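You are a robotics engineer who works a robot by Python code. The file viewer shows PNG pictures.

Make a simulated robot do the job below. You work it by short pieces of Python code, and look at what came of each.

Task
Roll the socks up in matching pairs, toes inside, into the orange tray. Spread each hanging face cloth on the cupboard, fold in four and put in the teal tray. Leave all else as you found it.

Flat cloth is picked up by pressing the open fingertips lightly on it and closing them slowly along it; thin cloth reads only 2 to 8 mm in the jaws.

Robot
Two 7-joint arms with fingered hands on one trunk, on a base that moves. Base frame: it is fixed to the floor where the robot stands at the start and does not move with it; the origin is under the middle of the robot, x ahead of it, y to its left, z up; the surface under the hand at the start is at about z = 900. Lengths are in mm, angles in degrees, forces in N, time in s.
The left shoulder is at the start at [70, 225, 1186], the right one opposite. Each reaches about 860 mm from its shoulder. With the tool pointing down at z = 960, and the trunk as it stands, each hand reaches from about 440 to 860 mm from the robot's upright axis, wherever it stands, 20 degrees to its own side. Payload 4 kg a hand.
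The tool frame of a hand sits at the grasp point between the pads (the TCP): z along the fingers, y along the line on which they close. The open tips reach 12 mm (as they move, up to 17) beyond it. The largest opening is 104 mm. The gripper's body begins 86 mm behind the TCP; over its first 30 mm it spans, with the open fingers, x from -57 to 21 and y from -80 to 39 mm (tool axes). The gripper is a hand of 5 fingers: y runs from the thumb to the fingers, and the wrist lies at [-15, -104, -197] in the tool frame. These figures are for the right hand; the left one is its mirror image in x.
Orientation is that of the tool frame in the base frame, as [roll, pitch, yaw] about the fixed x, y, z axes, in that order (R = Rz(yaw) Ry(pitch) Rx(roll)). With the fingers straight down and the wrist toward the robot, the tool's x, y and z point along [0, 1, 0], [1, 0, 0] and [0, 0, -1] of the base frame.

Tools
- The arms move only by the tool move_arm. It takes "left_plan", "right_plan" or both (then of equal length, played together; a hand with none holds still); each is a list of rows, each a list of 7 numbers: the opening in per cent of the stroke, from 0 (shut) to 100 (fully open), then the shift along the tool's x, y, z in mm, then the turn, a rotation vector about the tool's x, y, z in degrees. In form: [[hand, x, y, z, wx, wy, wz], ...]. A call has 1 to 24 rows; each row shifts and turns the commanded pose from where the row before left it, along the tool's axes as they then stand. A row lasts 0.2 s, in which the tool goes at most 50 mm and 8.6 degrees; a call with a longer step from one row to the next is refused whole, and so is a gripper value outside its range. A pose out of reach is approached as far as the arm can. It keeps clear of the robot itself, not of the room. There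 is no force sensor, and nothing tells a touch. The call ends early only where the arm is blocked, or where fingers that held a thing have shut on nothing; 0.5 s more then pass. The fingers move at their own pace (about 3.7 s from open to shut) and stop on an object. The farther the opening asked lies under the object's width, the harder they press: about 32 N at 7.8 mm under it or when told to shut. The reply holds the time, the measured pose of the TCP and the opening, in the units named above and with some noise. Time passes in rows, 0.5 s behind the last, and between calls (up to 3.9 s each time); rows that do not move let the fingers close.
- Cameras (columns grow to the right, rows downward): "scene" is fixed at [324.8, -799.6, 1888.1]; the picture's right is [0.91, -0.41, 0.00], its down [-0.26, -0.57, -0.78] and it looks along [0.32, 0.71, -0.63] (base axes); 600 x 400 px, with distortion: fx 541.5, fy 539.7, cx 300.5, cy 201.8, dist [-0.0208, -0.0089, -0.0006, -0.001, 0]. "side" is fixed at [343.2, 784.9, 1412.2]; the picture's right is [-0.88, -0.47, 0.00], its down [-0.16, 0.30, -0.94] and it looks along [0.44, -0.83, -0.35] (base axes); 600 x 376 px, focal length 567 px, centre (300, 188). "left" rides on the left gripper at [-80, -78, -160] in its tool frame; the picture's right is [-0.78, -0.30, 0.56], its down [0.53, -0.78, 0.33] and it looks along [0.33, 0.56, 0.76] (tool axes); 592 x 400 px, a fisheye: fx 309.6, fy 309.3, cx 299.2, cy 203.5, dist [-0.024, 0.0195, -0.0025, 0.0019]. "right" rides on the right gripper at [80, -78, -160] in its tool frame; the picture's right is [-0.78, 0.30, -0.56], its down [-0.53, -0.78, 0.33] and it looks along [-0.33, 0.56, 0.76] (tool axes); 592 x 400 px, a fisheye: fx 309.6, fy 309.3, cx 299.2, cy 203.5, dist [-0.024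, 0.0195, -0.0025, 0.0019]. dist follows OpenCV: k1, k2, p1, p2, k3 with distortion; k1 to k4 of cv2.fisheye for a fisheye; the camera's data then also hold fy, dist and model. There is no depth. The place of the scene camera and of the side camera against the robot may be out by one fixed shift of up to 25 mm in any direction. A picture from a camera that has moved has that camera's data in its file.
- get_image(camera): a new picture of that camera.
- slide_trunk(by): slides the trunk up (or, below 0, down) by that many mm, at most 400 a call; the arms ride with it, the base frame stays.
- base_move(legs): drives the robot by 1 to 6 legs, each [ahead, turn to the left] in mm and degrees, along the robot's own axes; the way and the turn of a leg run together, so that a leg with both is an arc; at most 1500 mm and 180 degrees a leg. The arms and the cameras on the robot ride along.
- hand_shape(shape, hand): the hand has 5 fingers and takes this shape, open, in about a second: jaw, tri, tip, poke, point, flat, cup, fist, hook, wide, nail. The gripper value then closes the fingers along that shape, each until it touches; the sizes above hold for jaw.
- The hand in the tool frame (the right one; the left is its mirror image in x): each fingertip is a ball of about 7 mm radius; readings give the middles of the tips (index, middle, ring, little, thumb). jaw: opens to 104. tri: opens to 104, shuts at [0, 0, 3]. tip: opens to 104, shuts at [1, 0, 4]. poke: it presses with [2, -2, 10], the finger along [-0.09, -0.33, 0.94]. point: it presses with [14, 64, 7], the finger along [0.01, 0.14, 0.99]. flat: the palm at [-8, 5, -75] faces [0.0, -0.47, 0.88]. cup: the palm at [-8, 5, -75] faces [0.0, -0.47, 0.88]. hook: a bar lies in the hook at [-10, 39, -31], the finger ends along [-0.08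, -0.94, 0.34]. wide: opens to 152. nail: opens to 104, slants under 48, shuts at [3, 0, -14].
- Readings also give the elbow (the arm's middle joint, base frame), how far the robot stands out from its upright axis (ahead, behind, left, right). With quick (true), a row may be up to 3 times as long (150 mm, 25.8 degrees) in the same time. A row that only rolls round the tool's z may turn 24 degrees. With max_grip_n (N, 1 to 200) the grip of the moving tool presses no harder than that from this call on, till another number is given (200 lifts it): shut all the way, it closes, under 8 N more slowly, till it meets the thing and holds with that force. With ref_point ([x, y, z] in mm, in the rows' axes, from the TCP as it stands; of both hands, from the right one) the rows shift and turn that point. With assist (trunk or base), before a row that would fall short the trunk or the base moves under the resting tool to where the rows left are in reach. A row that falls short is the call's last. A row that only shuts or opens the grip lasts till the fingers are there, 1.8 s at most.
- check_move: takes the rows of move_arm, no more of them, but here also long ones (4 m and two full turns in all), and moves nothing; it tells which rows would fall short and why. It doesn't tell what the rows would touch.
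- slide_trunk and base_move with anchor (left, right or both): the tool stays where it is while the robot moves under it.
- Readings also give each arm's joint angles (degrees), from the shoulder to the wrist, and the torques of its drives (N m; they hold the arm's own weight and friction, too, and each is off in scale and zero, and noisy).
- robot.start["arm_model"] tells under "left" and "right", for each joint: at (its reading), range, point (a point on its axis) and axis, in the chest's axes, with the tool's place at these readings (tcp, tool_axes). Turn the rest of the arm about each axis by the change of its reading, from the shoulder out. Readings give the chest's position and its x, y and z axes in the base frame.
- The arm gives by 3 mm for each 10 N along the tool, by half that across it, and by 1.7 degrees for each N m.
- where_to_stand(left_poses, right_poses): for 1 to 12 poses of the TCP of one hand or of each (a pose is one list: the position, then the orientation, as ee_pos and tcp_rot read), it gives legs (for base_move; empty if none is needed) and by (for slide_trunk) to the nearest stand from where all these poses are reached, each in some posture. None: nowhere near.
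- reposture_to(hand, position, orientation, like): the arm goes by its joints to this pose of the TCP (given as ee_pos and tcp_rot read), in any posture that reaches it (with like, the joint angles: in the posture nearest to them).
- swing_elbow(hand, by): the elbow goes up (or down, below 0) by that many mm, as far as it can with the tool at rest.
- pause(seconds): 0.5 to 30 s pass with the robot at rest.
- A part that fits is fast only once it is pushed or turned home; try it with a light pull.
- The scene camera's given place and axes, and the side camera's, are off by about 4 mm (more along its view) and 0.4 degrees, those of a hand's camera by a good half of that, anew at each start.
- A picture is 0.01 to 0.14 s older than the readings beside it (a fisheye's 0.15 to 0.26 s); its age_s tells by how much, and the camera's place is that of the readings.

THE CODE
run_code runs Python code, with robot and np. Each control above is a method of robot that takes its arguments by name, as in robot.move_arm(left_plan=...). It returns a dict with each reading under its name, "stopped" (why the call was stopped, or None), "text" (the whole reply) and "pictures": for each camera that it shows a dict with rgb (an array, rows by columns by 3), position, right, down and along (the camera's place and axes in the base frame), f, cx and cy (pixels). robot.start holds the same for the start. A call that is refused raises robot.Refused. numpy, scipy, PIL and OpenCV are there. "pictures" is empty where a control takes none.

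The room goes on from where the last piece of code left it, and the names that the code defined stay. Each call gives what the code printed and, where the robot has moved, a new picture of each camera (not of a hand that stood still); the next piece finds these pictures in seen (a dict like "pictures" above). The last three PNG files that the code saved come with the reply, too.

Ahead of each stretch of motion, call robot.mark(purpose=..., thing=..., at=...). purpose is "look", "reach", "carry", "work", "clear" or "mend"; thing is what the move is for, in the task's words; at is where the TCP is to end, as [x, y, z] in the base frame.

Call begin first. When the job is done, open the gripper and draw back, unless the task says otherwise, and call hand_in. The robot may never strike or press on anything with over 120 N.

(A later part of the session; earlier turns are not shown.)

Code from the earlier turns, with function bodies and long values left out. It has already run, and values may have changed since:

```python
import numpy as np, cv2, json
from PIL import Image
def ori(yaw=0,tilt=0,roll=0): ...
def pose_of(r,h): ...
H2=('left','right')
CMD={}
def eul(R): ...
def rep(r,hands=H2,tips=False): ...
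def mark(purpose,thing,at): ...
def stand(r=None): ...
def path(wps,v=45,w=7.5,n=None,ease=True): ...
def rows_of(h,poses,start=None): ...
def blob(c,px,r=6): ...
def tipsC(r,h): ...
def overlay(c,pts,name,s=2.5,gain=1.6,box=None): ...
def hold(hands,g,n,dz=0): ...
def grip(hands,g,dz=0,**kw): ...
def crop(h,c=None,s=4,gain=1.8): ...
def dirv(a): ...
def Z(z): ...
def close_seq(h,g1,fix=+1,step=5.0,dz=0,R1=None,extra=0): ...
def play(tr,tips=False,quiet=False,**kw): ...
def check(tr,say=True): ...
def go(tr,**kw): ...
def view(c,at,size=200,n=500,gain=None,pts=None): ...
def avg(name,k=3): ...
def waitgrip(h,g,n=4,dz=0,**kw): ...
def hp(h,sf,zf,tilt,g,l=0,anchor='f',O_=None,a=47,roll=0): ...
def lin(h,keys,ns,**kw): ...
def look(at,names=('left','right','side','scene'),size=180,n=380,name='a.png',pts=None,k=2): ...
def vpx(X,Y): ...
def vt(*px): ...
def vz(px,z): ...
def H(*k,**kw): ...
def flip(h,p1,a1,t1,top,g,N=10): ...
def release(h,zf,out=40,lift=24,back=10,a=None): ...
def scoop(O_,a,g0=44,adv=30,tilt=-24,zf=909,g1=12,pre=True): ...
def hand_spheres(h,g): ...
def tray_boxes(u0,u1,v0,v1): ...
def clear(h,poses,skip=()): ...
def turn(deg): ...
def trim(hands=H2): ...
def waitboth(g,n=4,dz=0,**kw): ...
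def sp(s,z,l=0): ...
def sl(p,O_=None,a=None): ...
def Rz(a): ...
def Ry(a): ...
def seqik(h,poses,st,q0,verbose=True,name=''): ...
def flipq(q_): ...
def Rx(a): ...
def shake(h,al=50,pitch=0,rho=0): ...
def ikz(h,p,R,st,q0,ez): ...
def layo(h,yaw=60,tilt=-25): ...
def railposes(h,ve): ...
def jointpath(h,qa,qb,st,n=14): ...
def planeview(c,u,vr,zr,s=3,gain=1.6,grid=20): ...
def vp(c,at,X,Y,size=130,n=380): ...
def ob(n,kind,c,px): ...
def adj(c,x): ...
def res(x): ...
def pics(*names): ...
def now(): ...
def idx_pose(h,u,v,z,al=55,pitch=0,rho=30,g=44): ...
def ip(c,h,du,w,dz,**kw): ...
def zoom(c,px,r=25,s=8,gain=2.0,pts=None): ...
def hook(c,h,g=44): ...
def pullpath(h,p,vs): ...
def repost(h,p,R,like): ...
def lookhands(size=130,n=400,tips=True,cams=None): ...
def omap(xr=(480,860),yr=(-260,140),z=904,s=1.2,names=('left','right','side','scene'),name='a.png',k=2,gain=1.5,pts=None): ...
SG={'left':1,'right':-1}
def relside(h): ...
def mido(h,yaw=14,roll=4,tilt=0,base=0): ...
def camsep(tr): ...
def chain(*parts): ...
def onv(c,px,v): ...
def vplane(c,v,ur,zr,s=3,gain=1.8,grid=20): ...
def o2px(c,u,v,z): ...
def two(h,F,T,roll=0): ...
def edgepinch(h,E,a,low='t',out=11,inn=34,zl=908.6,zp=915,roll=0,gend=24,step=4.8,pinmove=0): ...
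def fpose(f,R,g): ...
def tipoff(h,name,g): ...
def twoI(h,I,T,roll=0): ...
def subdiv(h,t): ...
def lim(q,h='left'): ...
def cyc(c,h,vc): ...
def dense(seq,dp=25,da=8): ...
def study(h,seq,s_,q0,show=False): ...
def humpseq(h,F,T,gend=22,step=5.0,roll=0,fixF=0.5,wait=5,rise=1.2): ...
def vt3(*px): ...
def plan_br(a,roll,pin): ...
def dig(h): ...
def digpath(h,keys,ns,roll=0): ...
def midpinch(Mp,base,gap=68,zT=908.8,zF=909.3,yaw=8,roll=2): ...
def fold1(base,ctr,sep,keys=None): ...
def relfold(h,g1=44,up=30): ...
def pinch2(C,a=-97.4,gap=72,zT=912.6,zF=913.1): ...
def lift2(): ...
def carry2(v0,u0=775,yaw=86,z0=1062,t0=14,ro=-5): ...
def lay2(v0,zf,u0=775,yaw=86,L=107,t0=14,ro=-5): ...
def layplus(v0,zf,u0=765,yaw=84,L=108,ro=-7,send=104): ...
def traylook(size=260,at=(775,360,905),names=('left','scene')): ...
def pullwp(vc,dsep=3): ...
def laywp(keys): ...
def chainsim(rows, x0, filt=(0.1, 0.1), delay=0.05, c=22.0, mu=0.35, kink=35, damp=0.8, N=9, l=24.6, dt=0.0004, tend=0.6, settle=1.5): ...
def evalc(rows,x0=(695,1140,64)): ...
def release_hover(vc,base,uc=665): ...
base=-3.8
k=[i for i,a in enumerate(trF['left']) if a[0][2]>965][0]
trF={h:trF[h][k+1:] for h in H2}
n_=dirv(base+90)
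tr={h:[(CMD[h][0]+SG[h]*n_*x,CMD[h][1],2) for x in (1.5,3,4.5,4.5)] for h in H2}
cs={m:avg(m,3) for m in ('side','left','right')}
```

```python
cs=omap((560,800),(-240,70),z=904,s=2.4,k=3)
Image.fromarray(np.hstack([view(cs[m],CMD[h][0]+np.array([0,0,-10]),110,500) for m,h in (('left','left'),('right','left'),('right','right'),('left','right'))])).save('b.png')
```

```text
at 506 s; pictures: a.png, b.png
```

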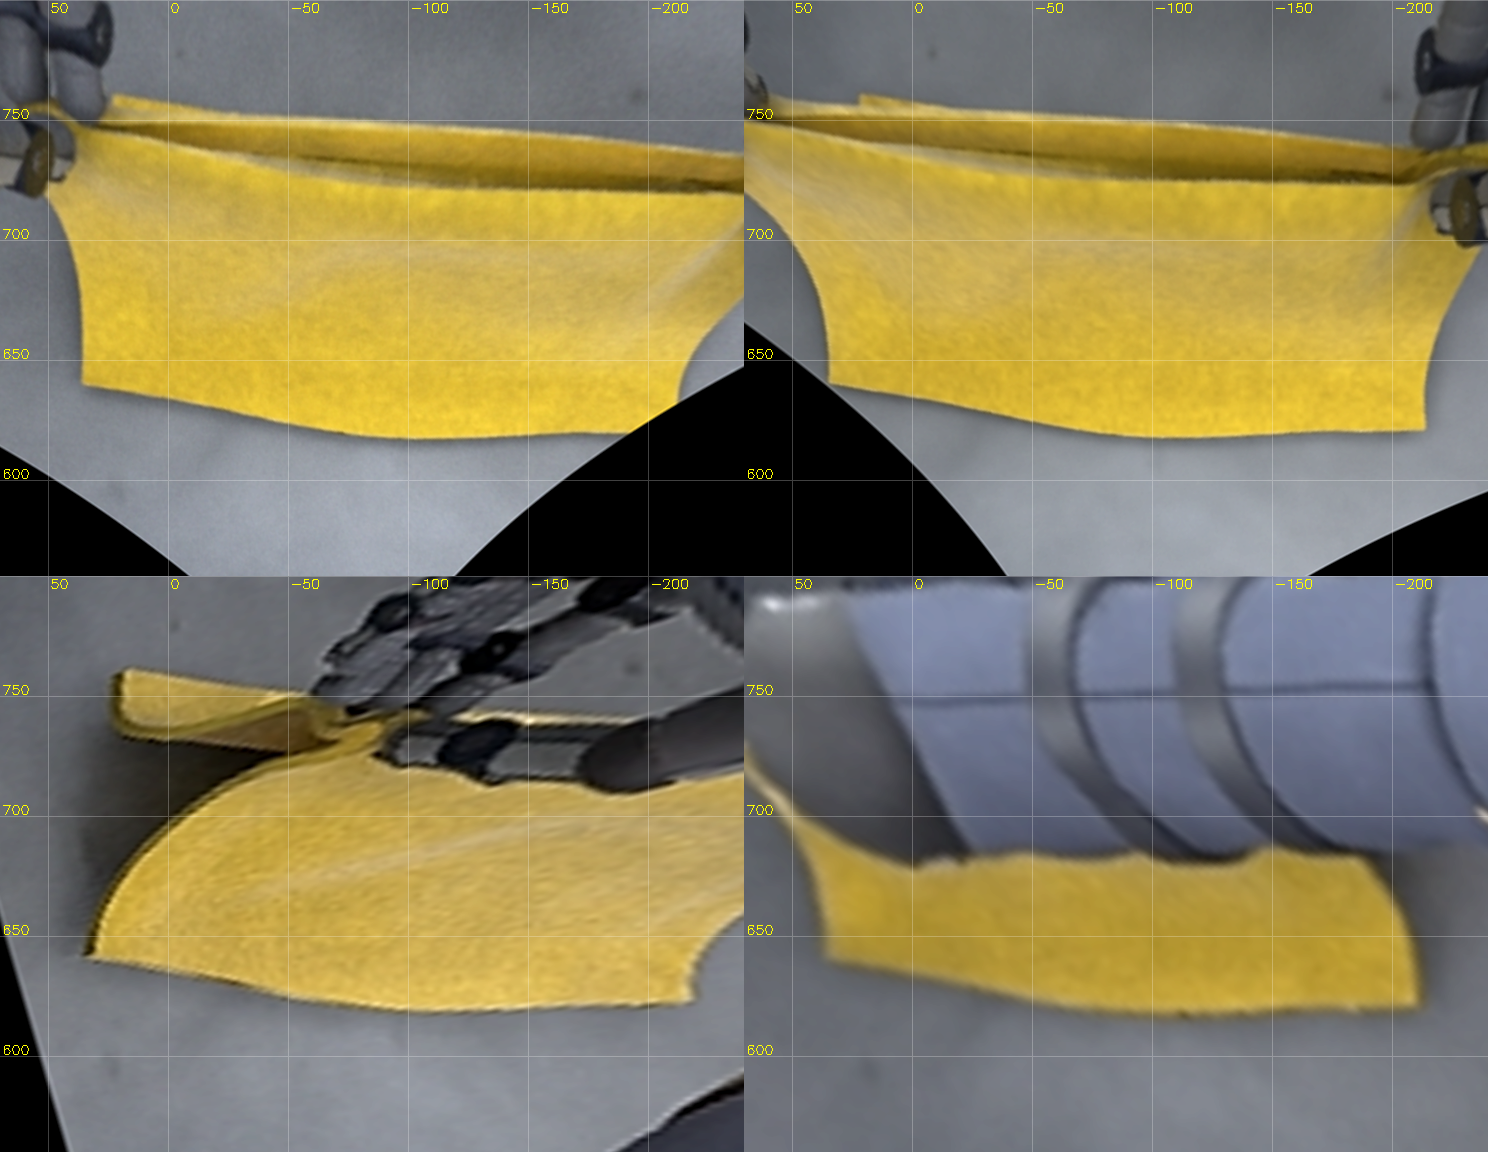

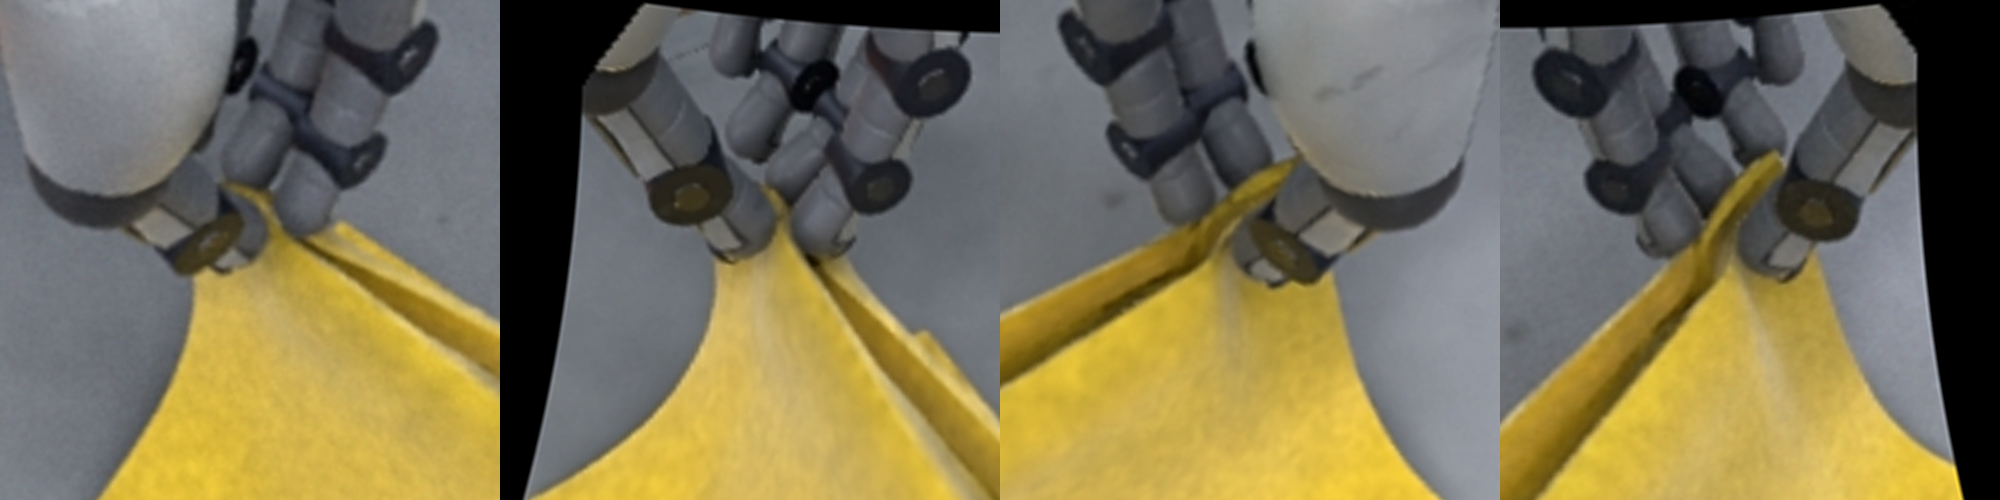

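```python
def fold1b(base,ctr,sep,keys,v):
    d=dirv(base);n=dirv(base+90);ctr=np.array([ctr[0],ctr[1],0.])
    return path({h:[(ctr+s*d+SG[h]*sep/2*n+Z(z),mido(h,8,2,t,base),2) for s,z,t in keys] for h in H2},v=v)
tr=fold1b(base,(618,-83.5),212,[(118,1026,0),(148,1032,0)],[20,14])
print({h:clear(h,tr[h]) for h in H2},camsep(tr))
mark('work','yellow face cloth',(618,-83.5,921))
r=go(tr)
cs={m:avg(m,2) for m in ('side','left','right','scene')}
Image.fromarray(np.hstack([view(cs[m],(765,-93,985),300,480) for m in ('left','right','side','scene')])).save('b.png')
Image.fromarray(vplane(cs['side'],28,(700,840),(890,1060),5,1.8,10)).save('a.png')
```

```text
{'left': {}, 'right': {}} (86, 4)
t 507.9 stopped None
left [ 772.6   12.3 1032. ] d [-0.1 -0.1 -0. ] ypr [-11.9   0.1  -1.8] dR 0.2 grip 11.8 q [80, 54, -70, 102, 66, -73, 39] elb [462.0, 271.0, 1158.0]
right [ 759.2 -198.6 1032.1] d [0.6 0.5 0.1] ypr [ 4.  -0.   2.1] dR 0.2 grip 9.6 q [99, 17, -94, 92, 64, -74, 74] elb [540.0, -515.0, 1236.0]
at 509 s; pictures: scene, right, left, side, b.png, a.png
```

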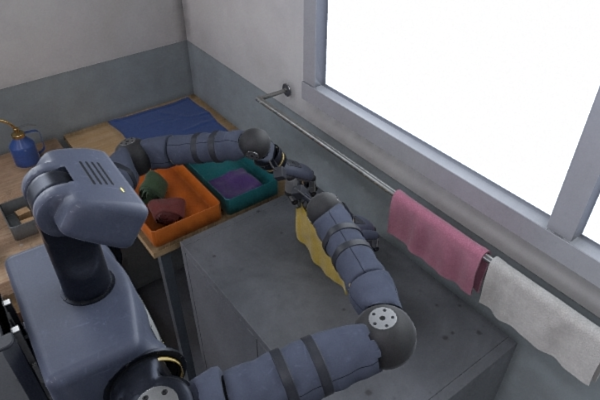

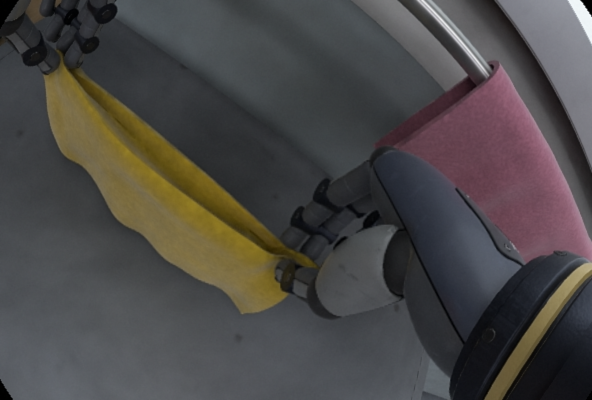

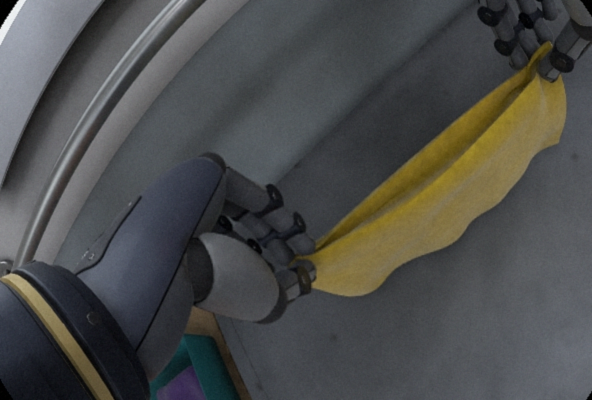

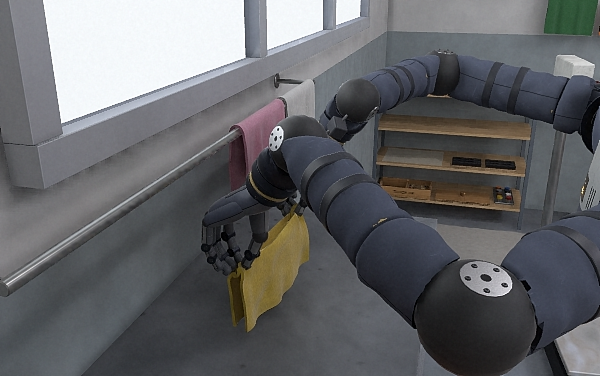

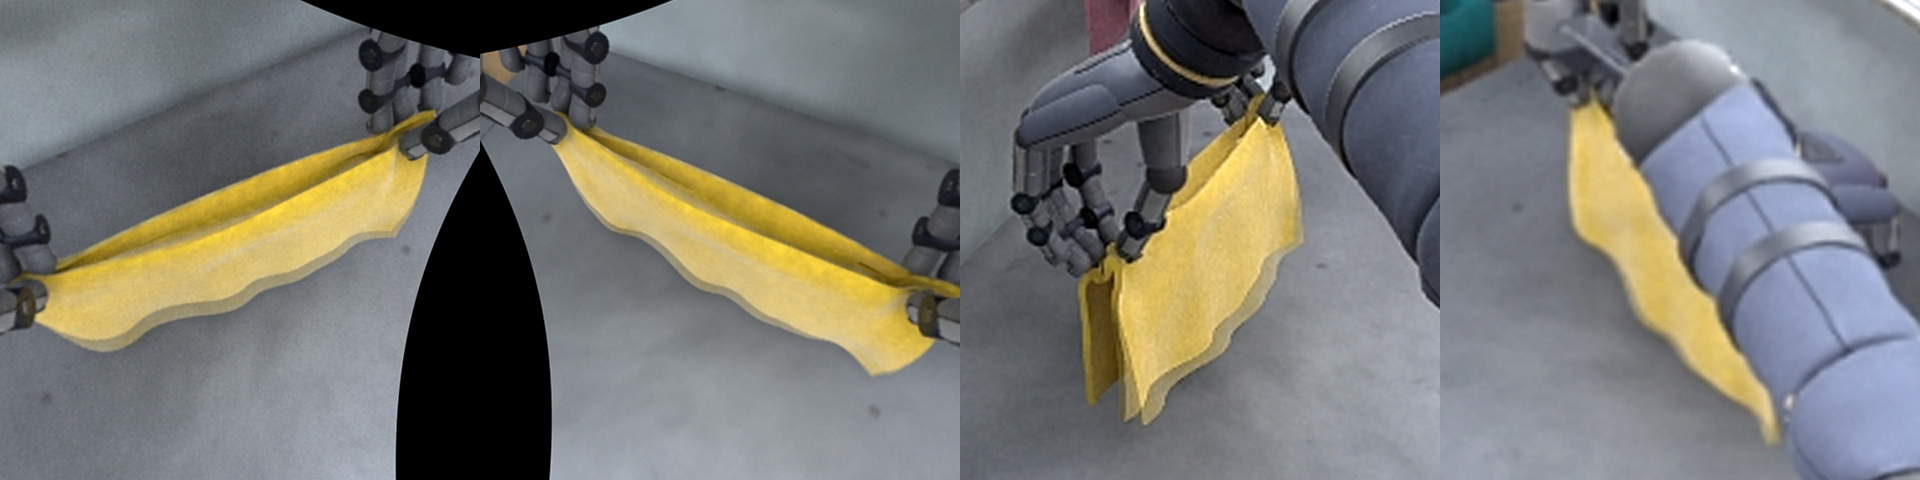

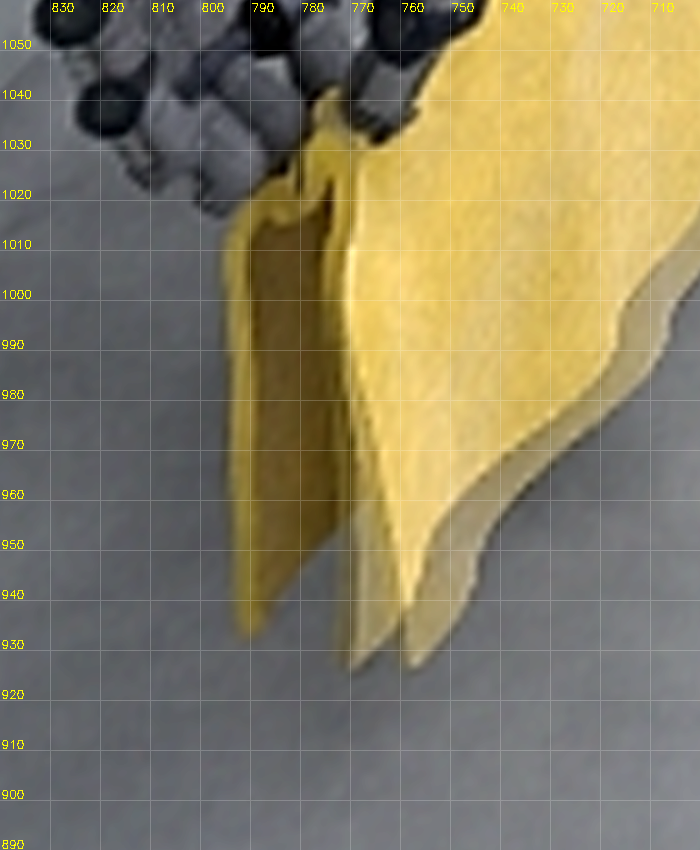

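```python
cs={m:avg(m,3) for m in ('side','left','right','scene')}
Image.fromarray(np.hstack([vplane(cs['side'],28,(700,840),(890,1060),4,1.8,10),view(cs['side'],(765,-93,975),240,680),view(cs['scene'],(765,-93,975),300,680)])).save('a.png')
def evalf(rows,x0):
    res=[]
    for filt,delay in [((0.1,0.1),0.05),((0.04,0.04),0.17),((0.19,0.02),0.04)]:
        for l,kink,c,mu in [(21,10,22,.35),(21,25,22,.35),(22.5,25,30,.25),(20,35,30,.25)]:
            lg=chainsim(rows,x0,filt=filt,delay=delay,N=5,l=l,kink=kink,c=c,mu=mu,settle=1.0,dt=3e-4);x=lg[-1]
            k=np.argmax(lg[:,-1,1]<903.5);d=lg[k,-1]-lg[k,-2]
            res.append('%s%d/%d'%('ok' if (np.diff(x[1:,0])>3).all() else 'XX',np.degrees(np.arctan2(d[0],-d[1])),lg[k,-1,0]))
    return res
P=160
slow=[(765,1026),(762,1017),(747,1010),(730,1004),(713,998),(698,990),(684,978),(671,967),(660,954),(649,942),(639,933),(630,927),(619,922)]
fast=[(735,1012),(695,988),(660,958),(636,934),(622,923),(618,921.5)]
fast2=[(730,1006),(690,980),(656,952),(634,932),(622,923),(618,921.5)]
sw=[(785,1024),(745,1000),(702,978),(662,955),(636,934),(622,923),(618,921.5)]
for nm,rw in dict(slow=slow,fast=fast,fast2=fast2,sw=sw).items(): print(nm,evalf([(a,b,P) for a,b in rw],(766,1032,P)))
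```

```text
slow ['ok-15/733', 'ok-15/733', 'ok-16/751', 'ok-20/718', 'ok-15/734', 'ok-15/734', 'ok-16/755', 'ok-20/717', 'ok-16/732', 'ok-16/732', 'ok-17/749', 'ok-20/718']
fast ['ok-18/726', 'ok-18/726', 'ok-12/743', 'ok-34/706', 'ok-13/728', 'ok-13/728', 'ok-15/746', 'XX-25/708', 'ok-18/726', 'ok-18/726', 'ok-16/739', 'ok-41/703']
fast2 ['ok-16/733', 'ok-16/733', 'ok-19/747', 'ok-34/712', 'ok-4/741', 'ok-4/741', 'ok-2/755', 'ok-25/719', 'ok-16/733', 'ok-16/733', 'ok-12/745', 'ok-42/707']
sw ['ok0/767', 'ok0/767', 'ok-9/779', 'ok-21/744', 'ok17/779', 'ok17/779', 'ok3/791', 'ok-3/764', 'ok-6/763', 'ok-6/763', 'ok-5/777', 'ok-33/733']
at 511 s; pictures: a.png
```

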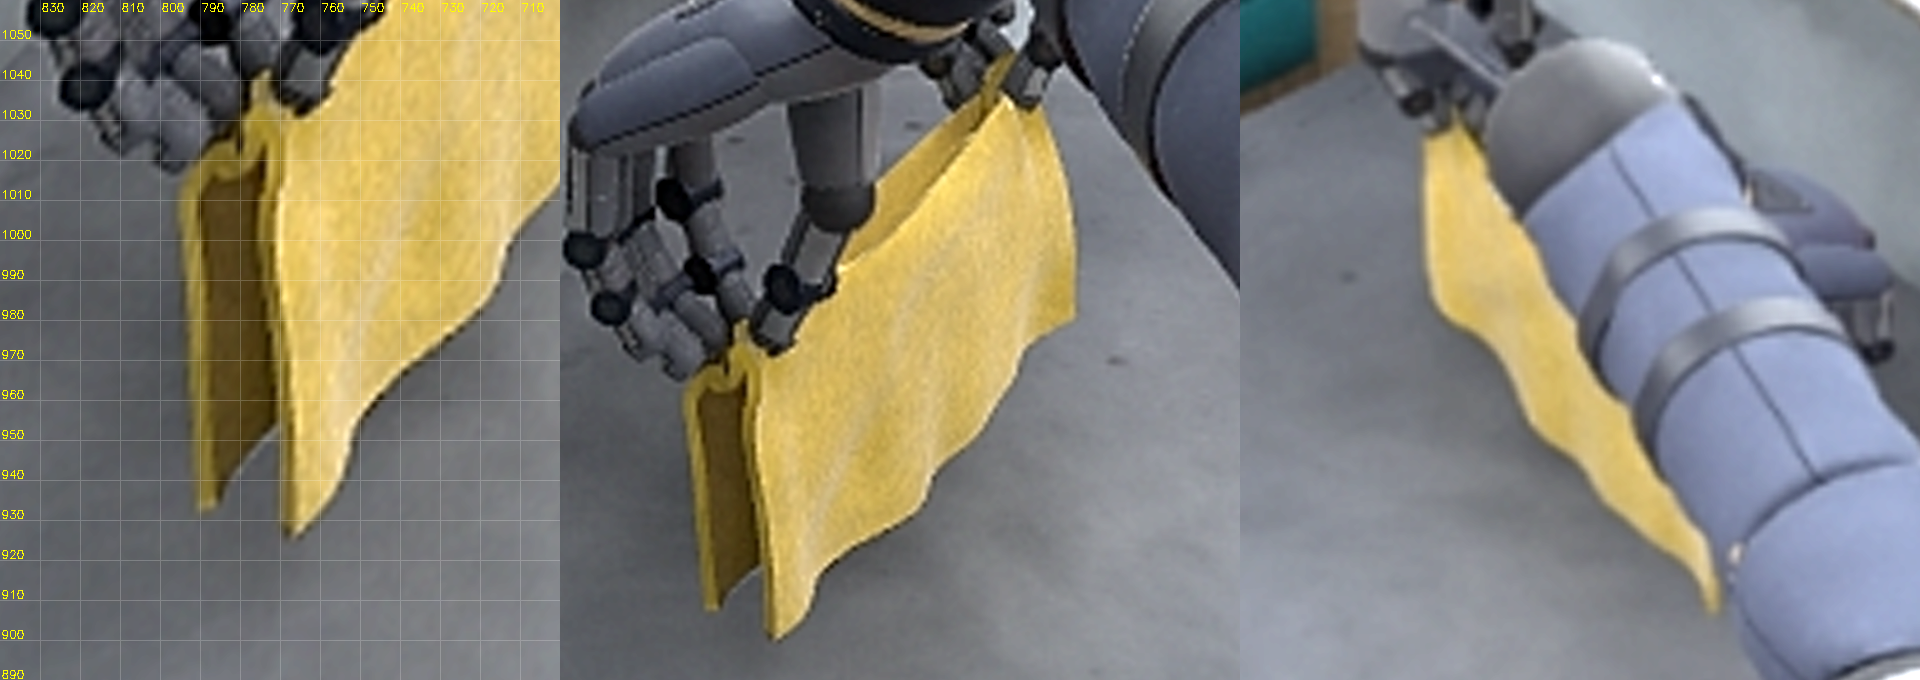

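```python
tr=fold1b(base,(618,-83.5),212,[(145,1018,0),(122,1008,0),(90,996,2),(54,968,6),(22,934,10),(0,921.5,12)],[10,16,18,18,16,10])
print({h:clear(h,tr[h]) for h in H2},camsep(tr))
mark('work','yellow face cloth',(618,-83.5,921))
r=go(tr)
cs=omap((560,800),(-240,70),z=907,s=2.4,k=3)
Image.fromarray(vplane(cs['side'],38,(580,780),(880,980),6,1.8,10)).save('b.png')
```

```text
{'left': {'cup': (8.2, 13, 20)}, 'right': {'cup': (8.2, 13, 20)}} (86, 2)
t 513.8 stopped None
left [625.4  23.1 921.7] d [0.3 0.8 0.2] ypr [-11.7  11.7  -2.2] dR 0.4 grip 11.8 q [56, 78, -76, 138, 27, -55, 69] elb [335.0, 339.0, 1140.0]
right [ 612.4 -189.   921.4] d [ 1.4  0.3 -0.1] ypr [ 4.2 12.2  2.1] dR 0.3 grip 9.6 q [89, 16, -109, 125, 30, -89, 112] elb [545.0, -511.0, 1176.0]
at 516 s; pictures: scene, right, left, side, a.png, b.png
```

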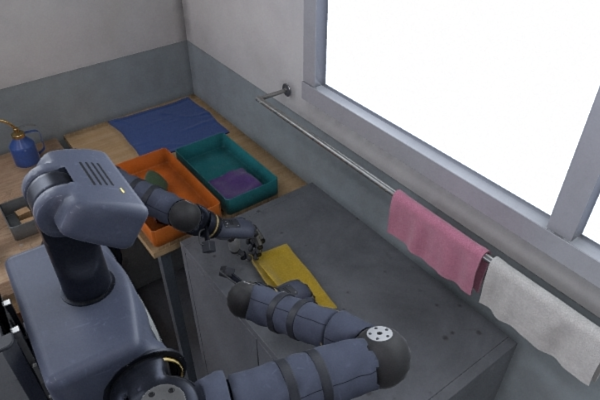

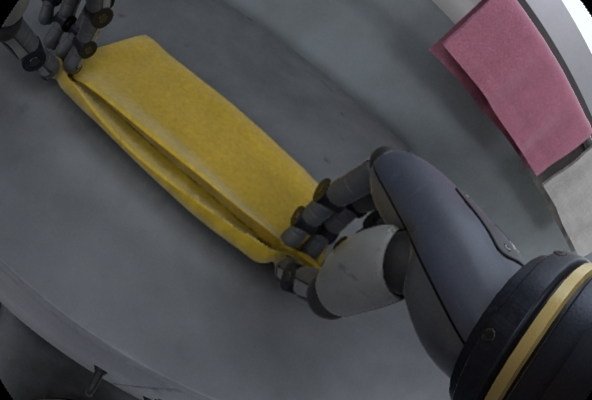

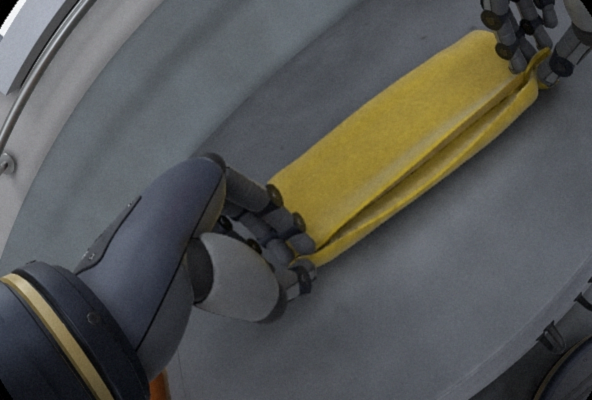

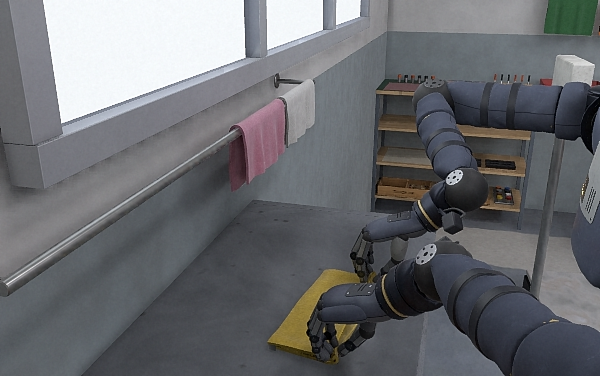

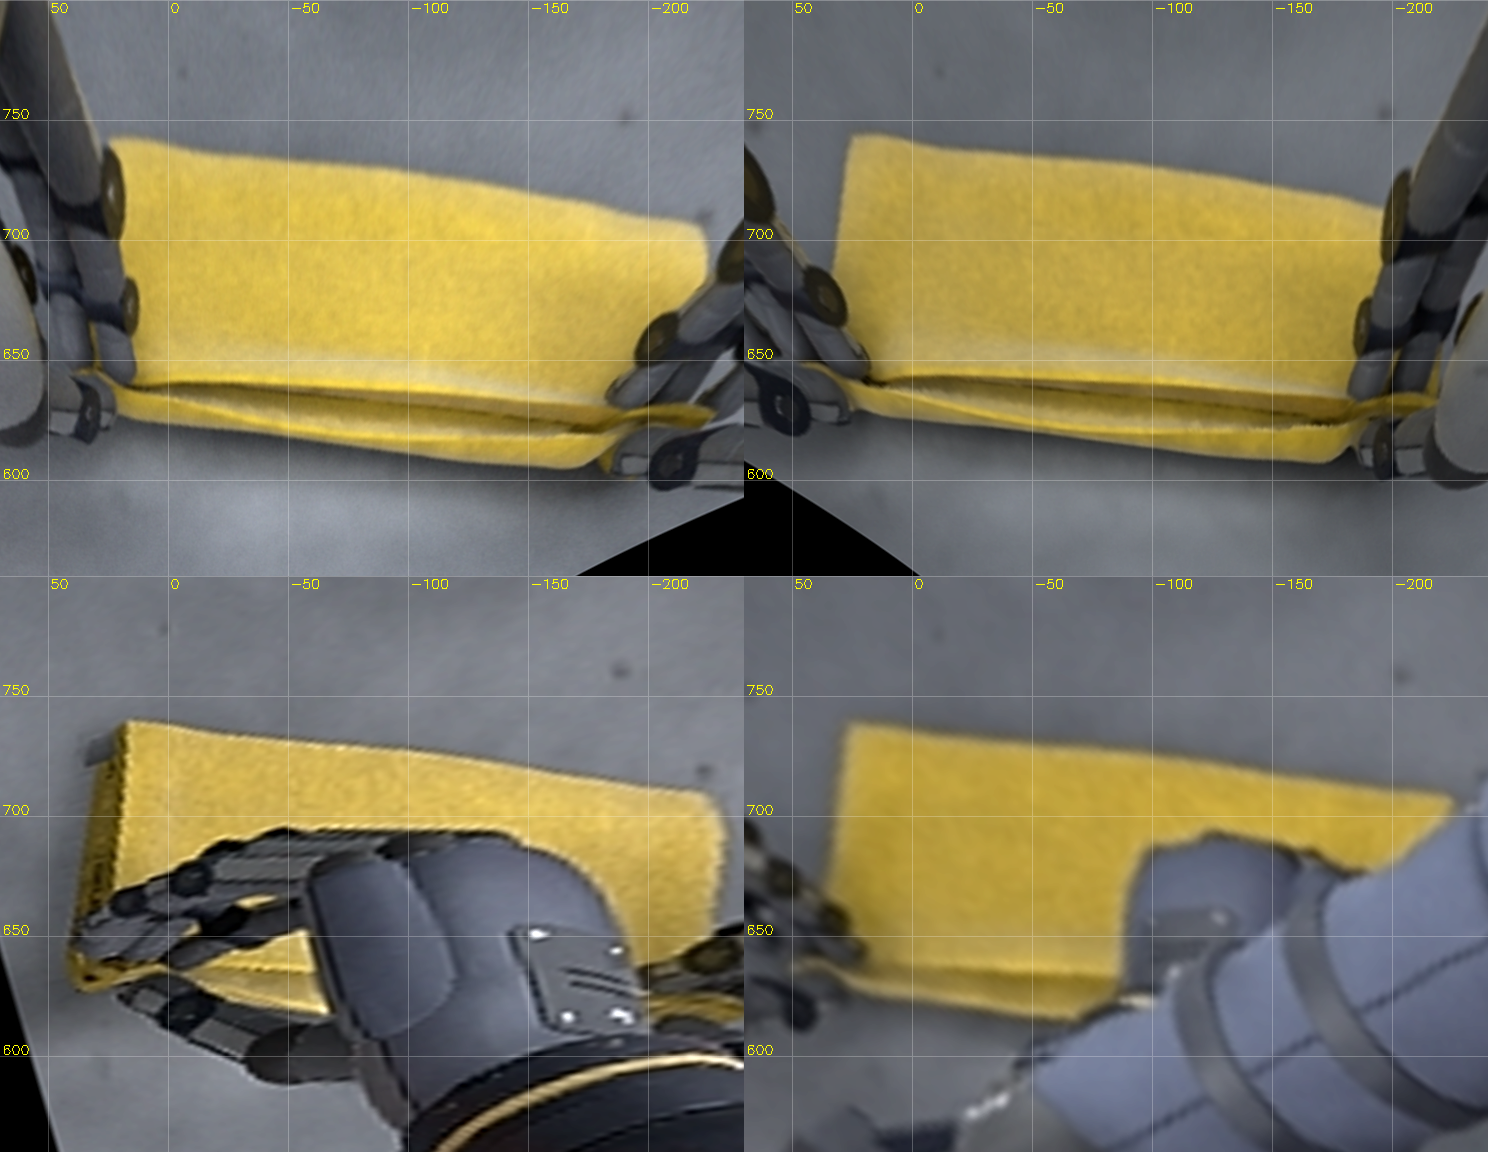

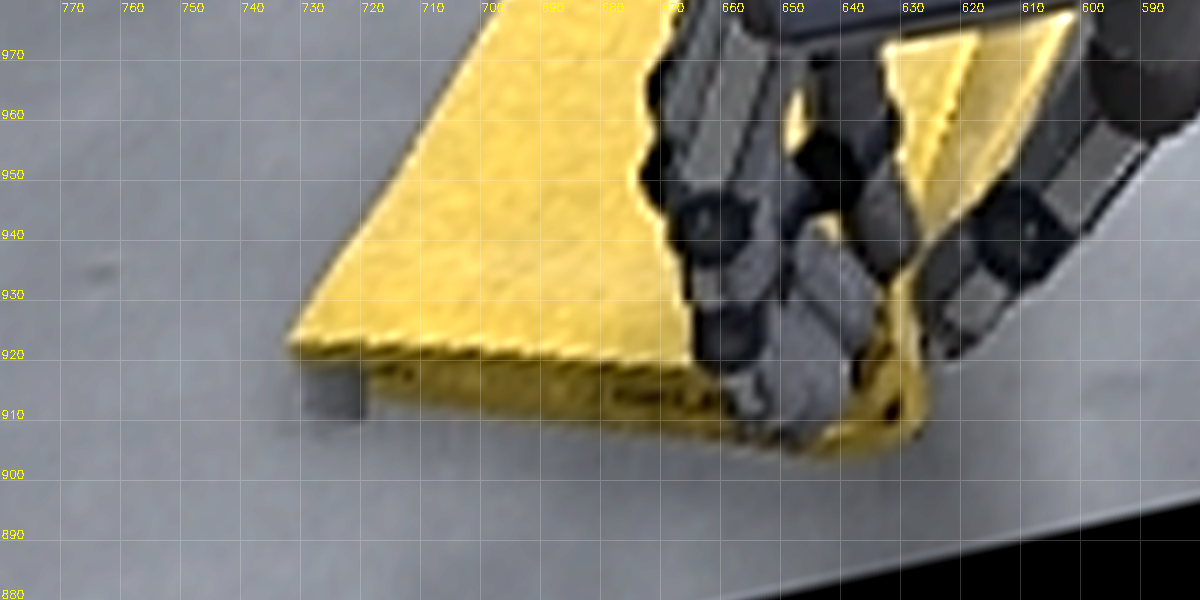

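```python
t1={h:relfold(h) for h in H2}
tr=chain(lambda:t1,lambda:path({'left':[((645,-15,985),ori(-50),56),((662,-88,985),ori(-95),56)],'right':[((630,-275,1000),ori(-12,-6,6),44),((655,-365,1030),ori(-28,-8,14),44)]},w=8))
print(camsep(tr),{h:clear(h,tr[h]) for h in H2})
mark('clear','yellow face cloth',t1['left'][-1][0]);assert check(tr)
r=play(t1,quiet=True)
cs=omap((560,800),(-240,70),z=907,s=2.4,k=3)
Image.fromarray(vplane(cs['side'],38,(580,780),(880,980),6,1.8,10)).save('b.png')
trN={h:tr[h][7:] for h in H2}
```

```text
(89, 3) {'left': {'cup': (7.5, 0, 20)}, 'right': {'cup': (7.5, 0, 20)}}
19 rows: every row is in reach
at 518 s; pictures: scene, right, left, side, a.png, b.png
```

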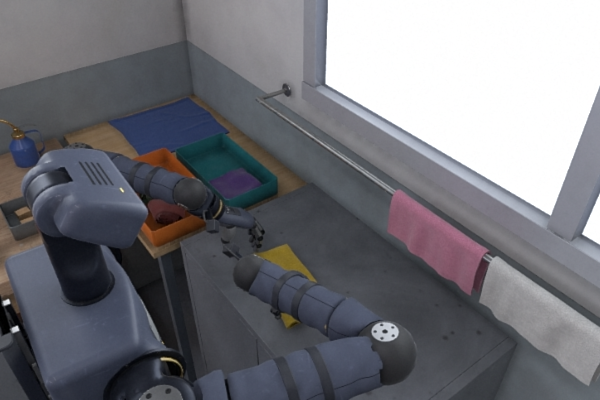

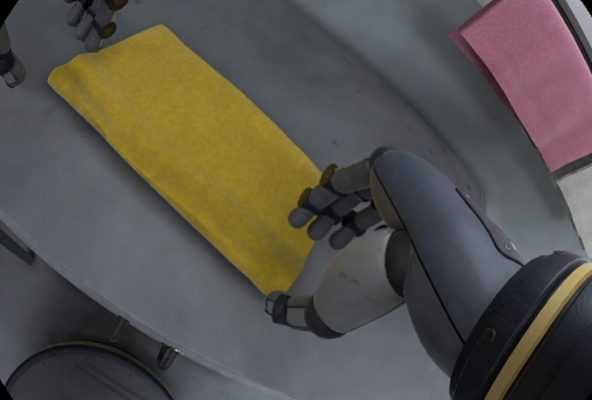

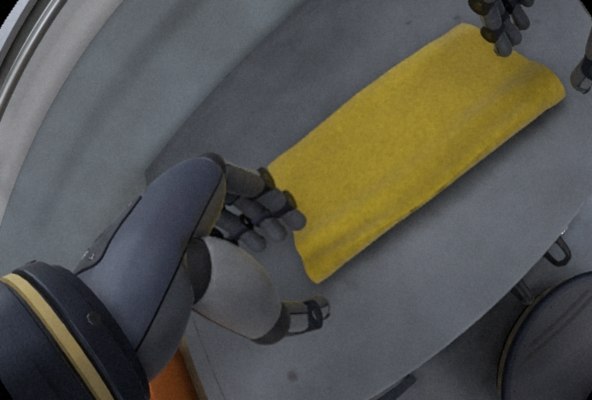

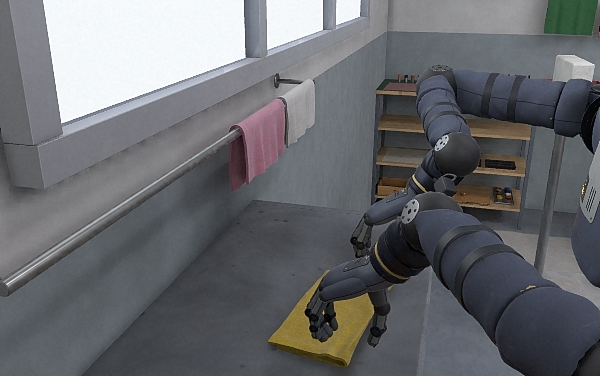

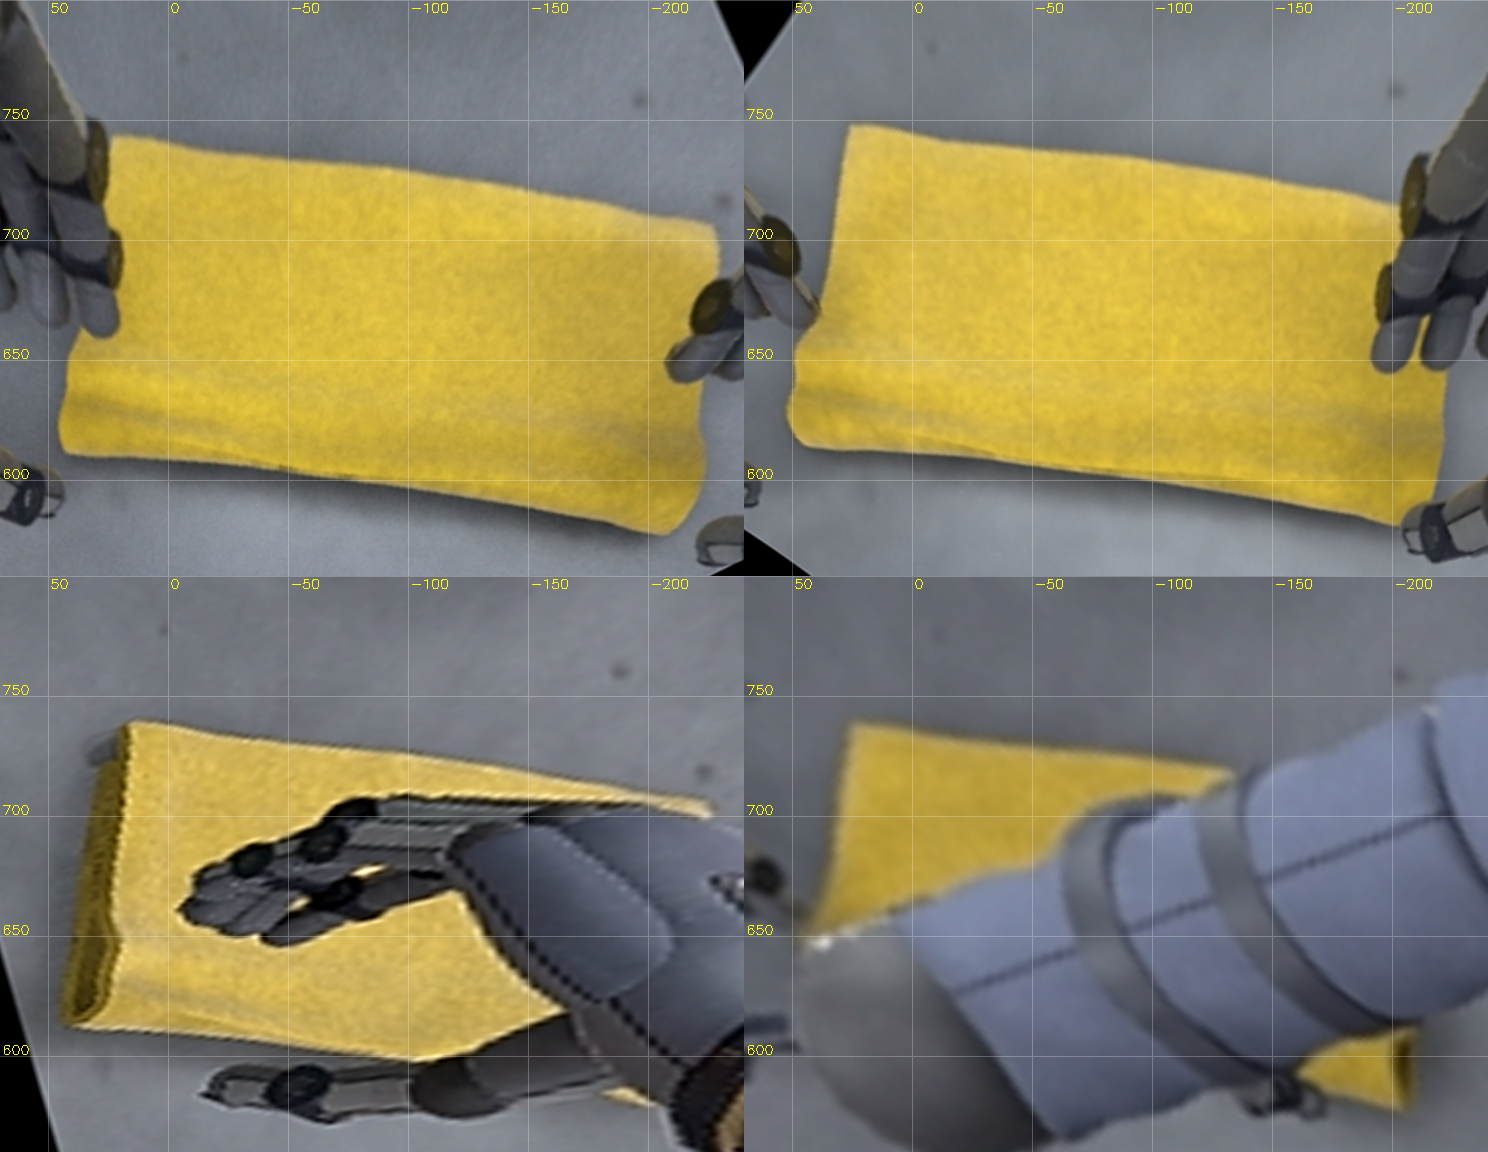

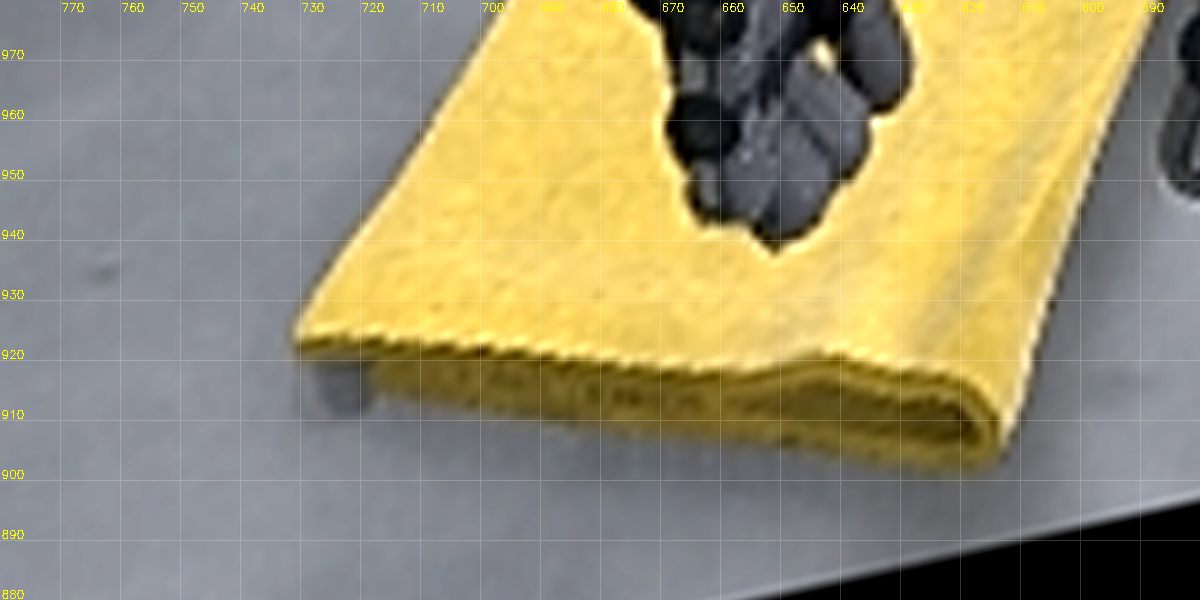

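```python
tr=path({'left':[((645,-15,985),ori(-50),56),((655,-85,985),ori(-97.5),57)],'right':[((630,-275,1000),ori(-12,-6,6),44),((655,-365,1030),ori(-28,-8,14),44)]},w=8)
print(camsep(tr),{h:clear(h,tr[h]) for h in H2})
mark('reach','yellow face cloth',(655,-85,985))
r=go(tr)
cs=omap((550,790),(-250,70),z=908,s=2.4,k=3)
Image.fromarray(np.hstack([view(cs['right'],(645,-215,908),180,800),view(cs['scene'],(645,-215,908),180,800)])).save('b.png')
```

```text
(103, 0) {'left': {}, 'right': {}}
t 520.9 stopped None
left [654.5 -84.5 984.5] d [-0.5  0.5 -0.5] ypr [-97.6  -0.1  -0.3] dR 0.3 grip 56.2 q [74, 48, -70, 101, 107, -74, -46] elb [482.0, 246.0, 1130.0]
right [ 655.6 -365.  1030.1] d [0.6 0.  0.1] ypr [-28.   -7.8  14. ] dR 0.2 grip 43.7 q [97, 50, -90, 124, 66, -86, 106] elb [444.0, -672.0, 1216.0]
at 521 s; pictures: scene, right, left, side, a.png, b.png
```

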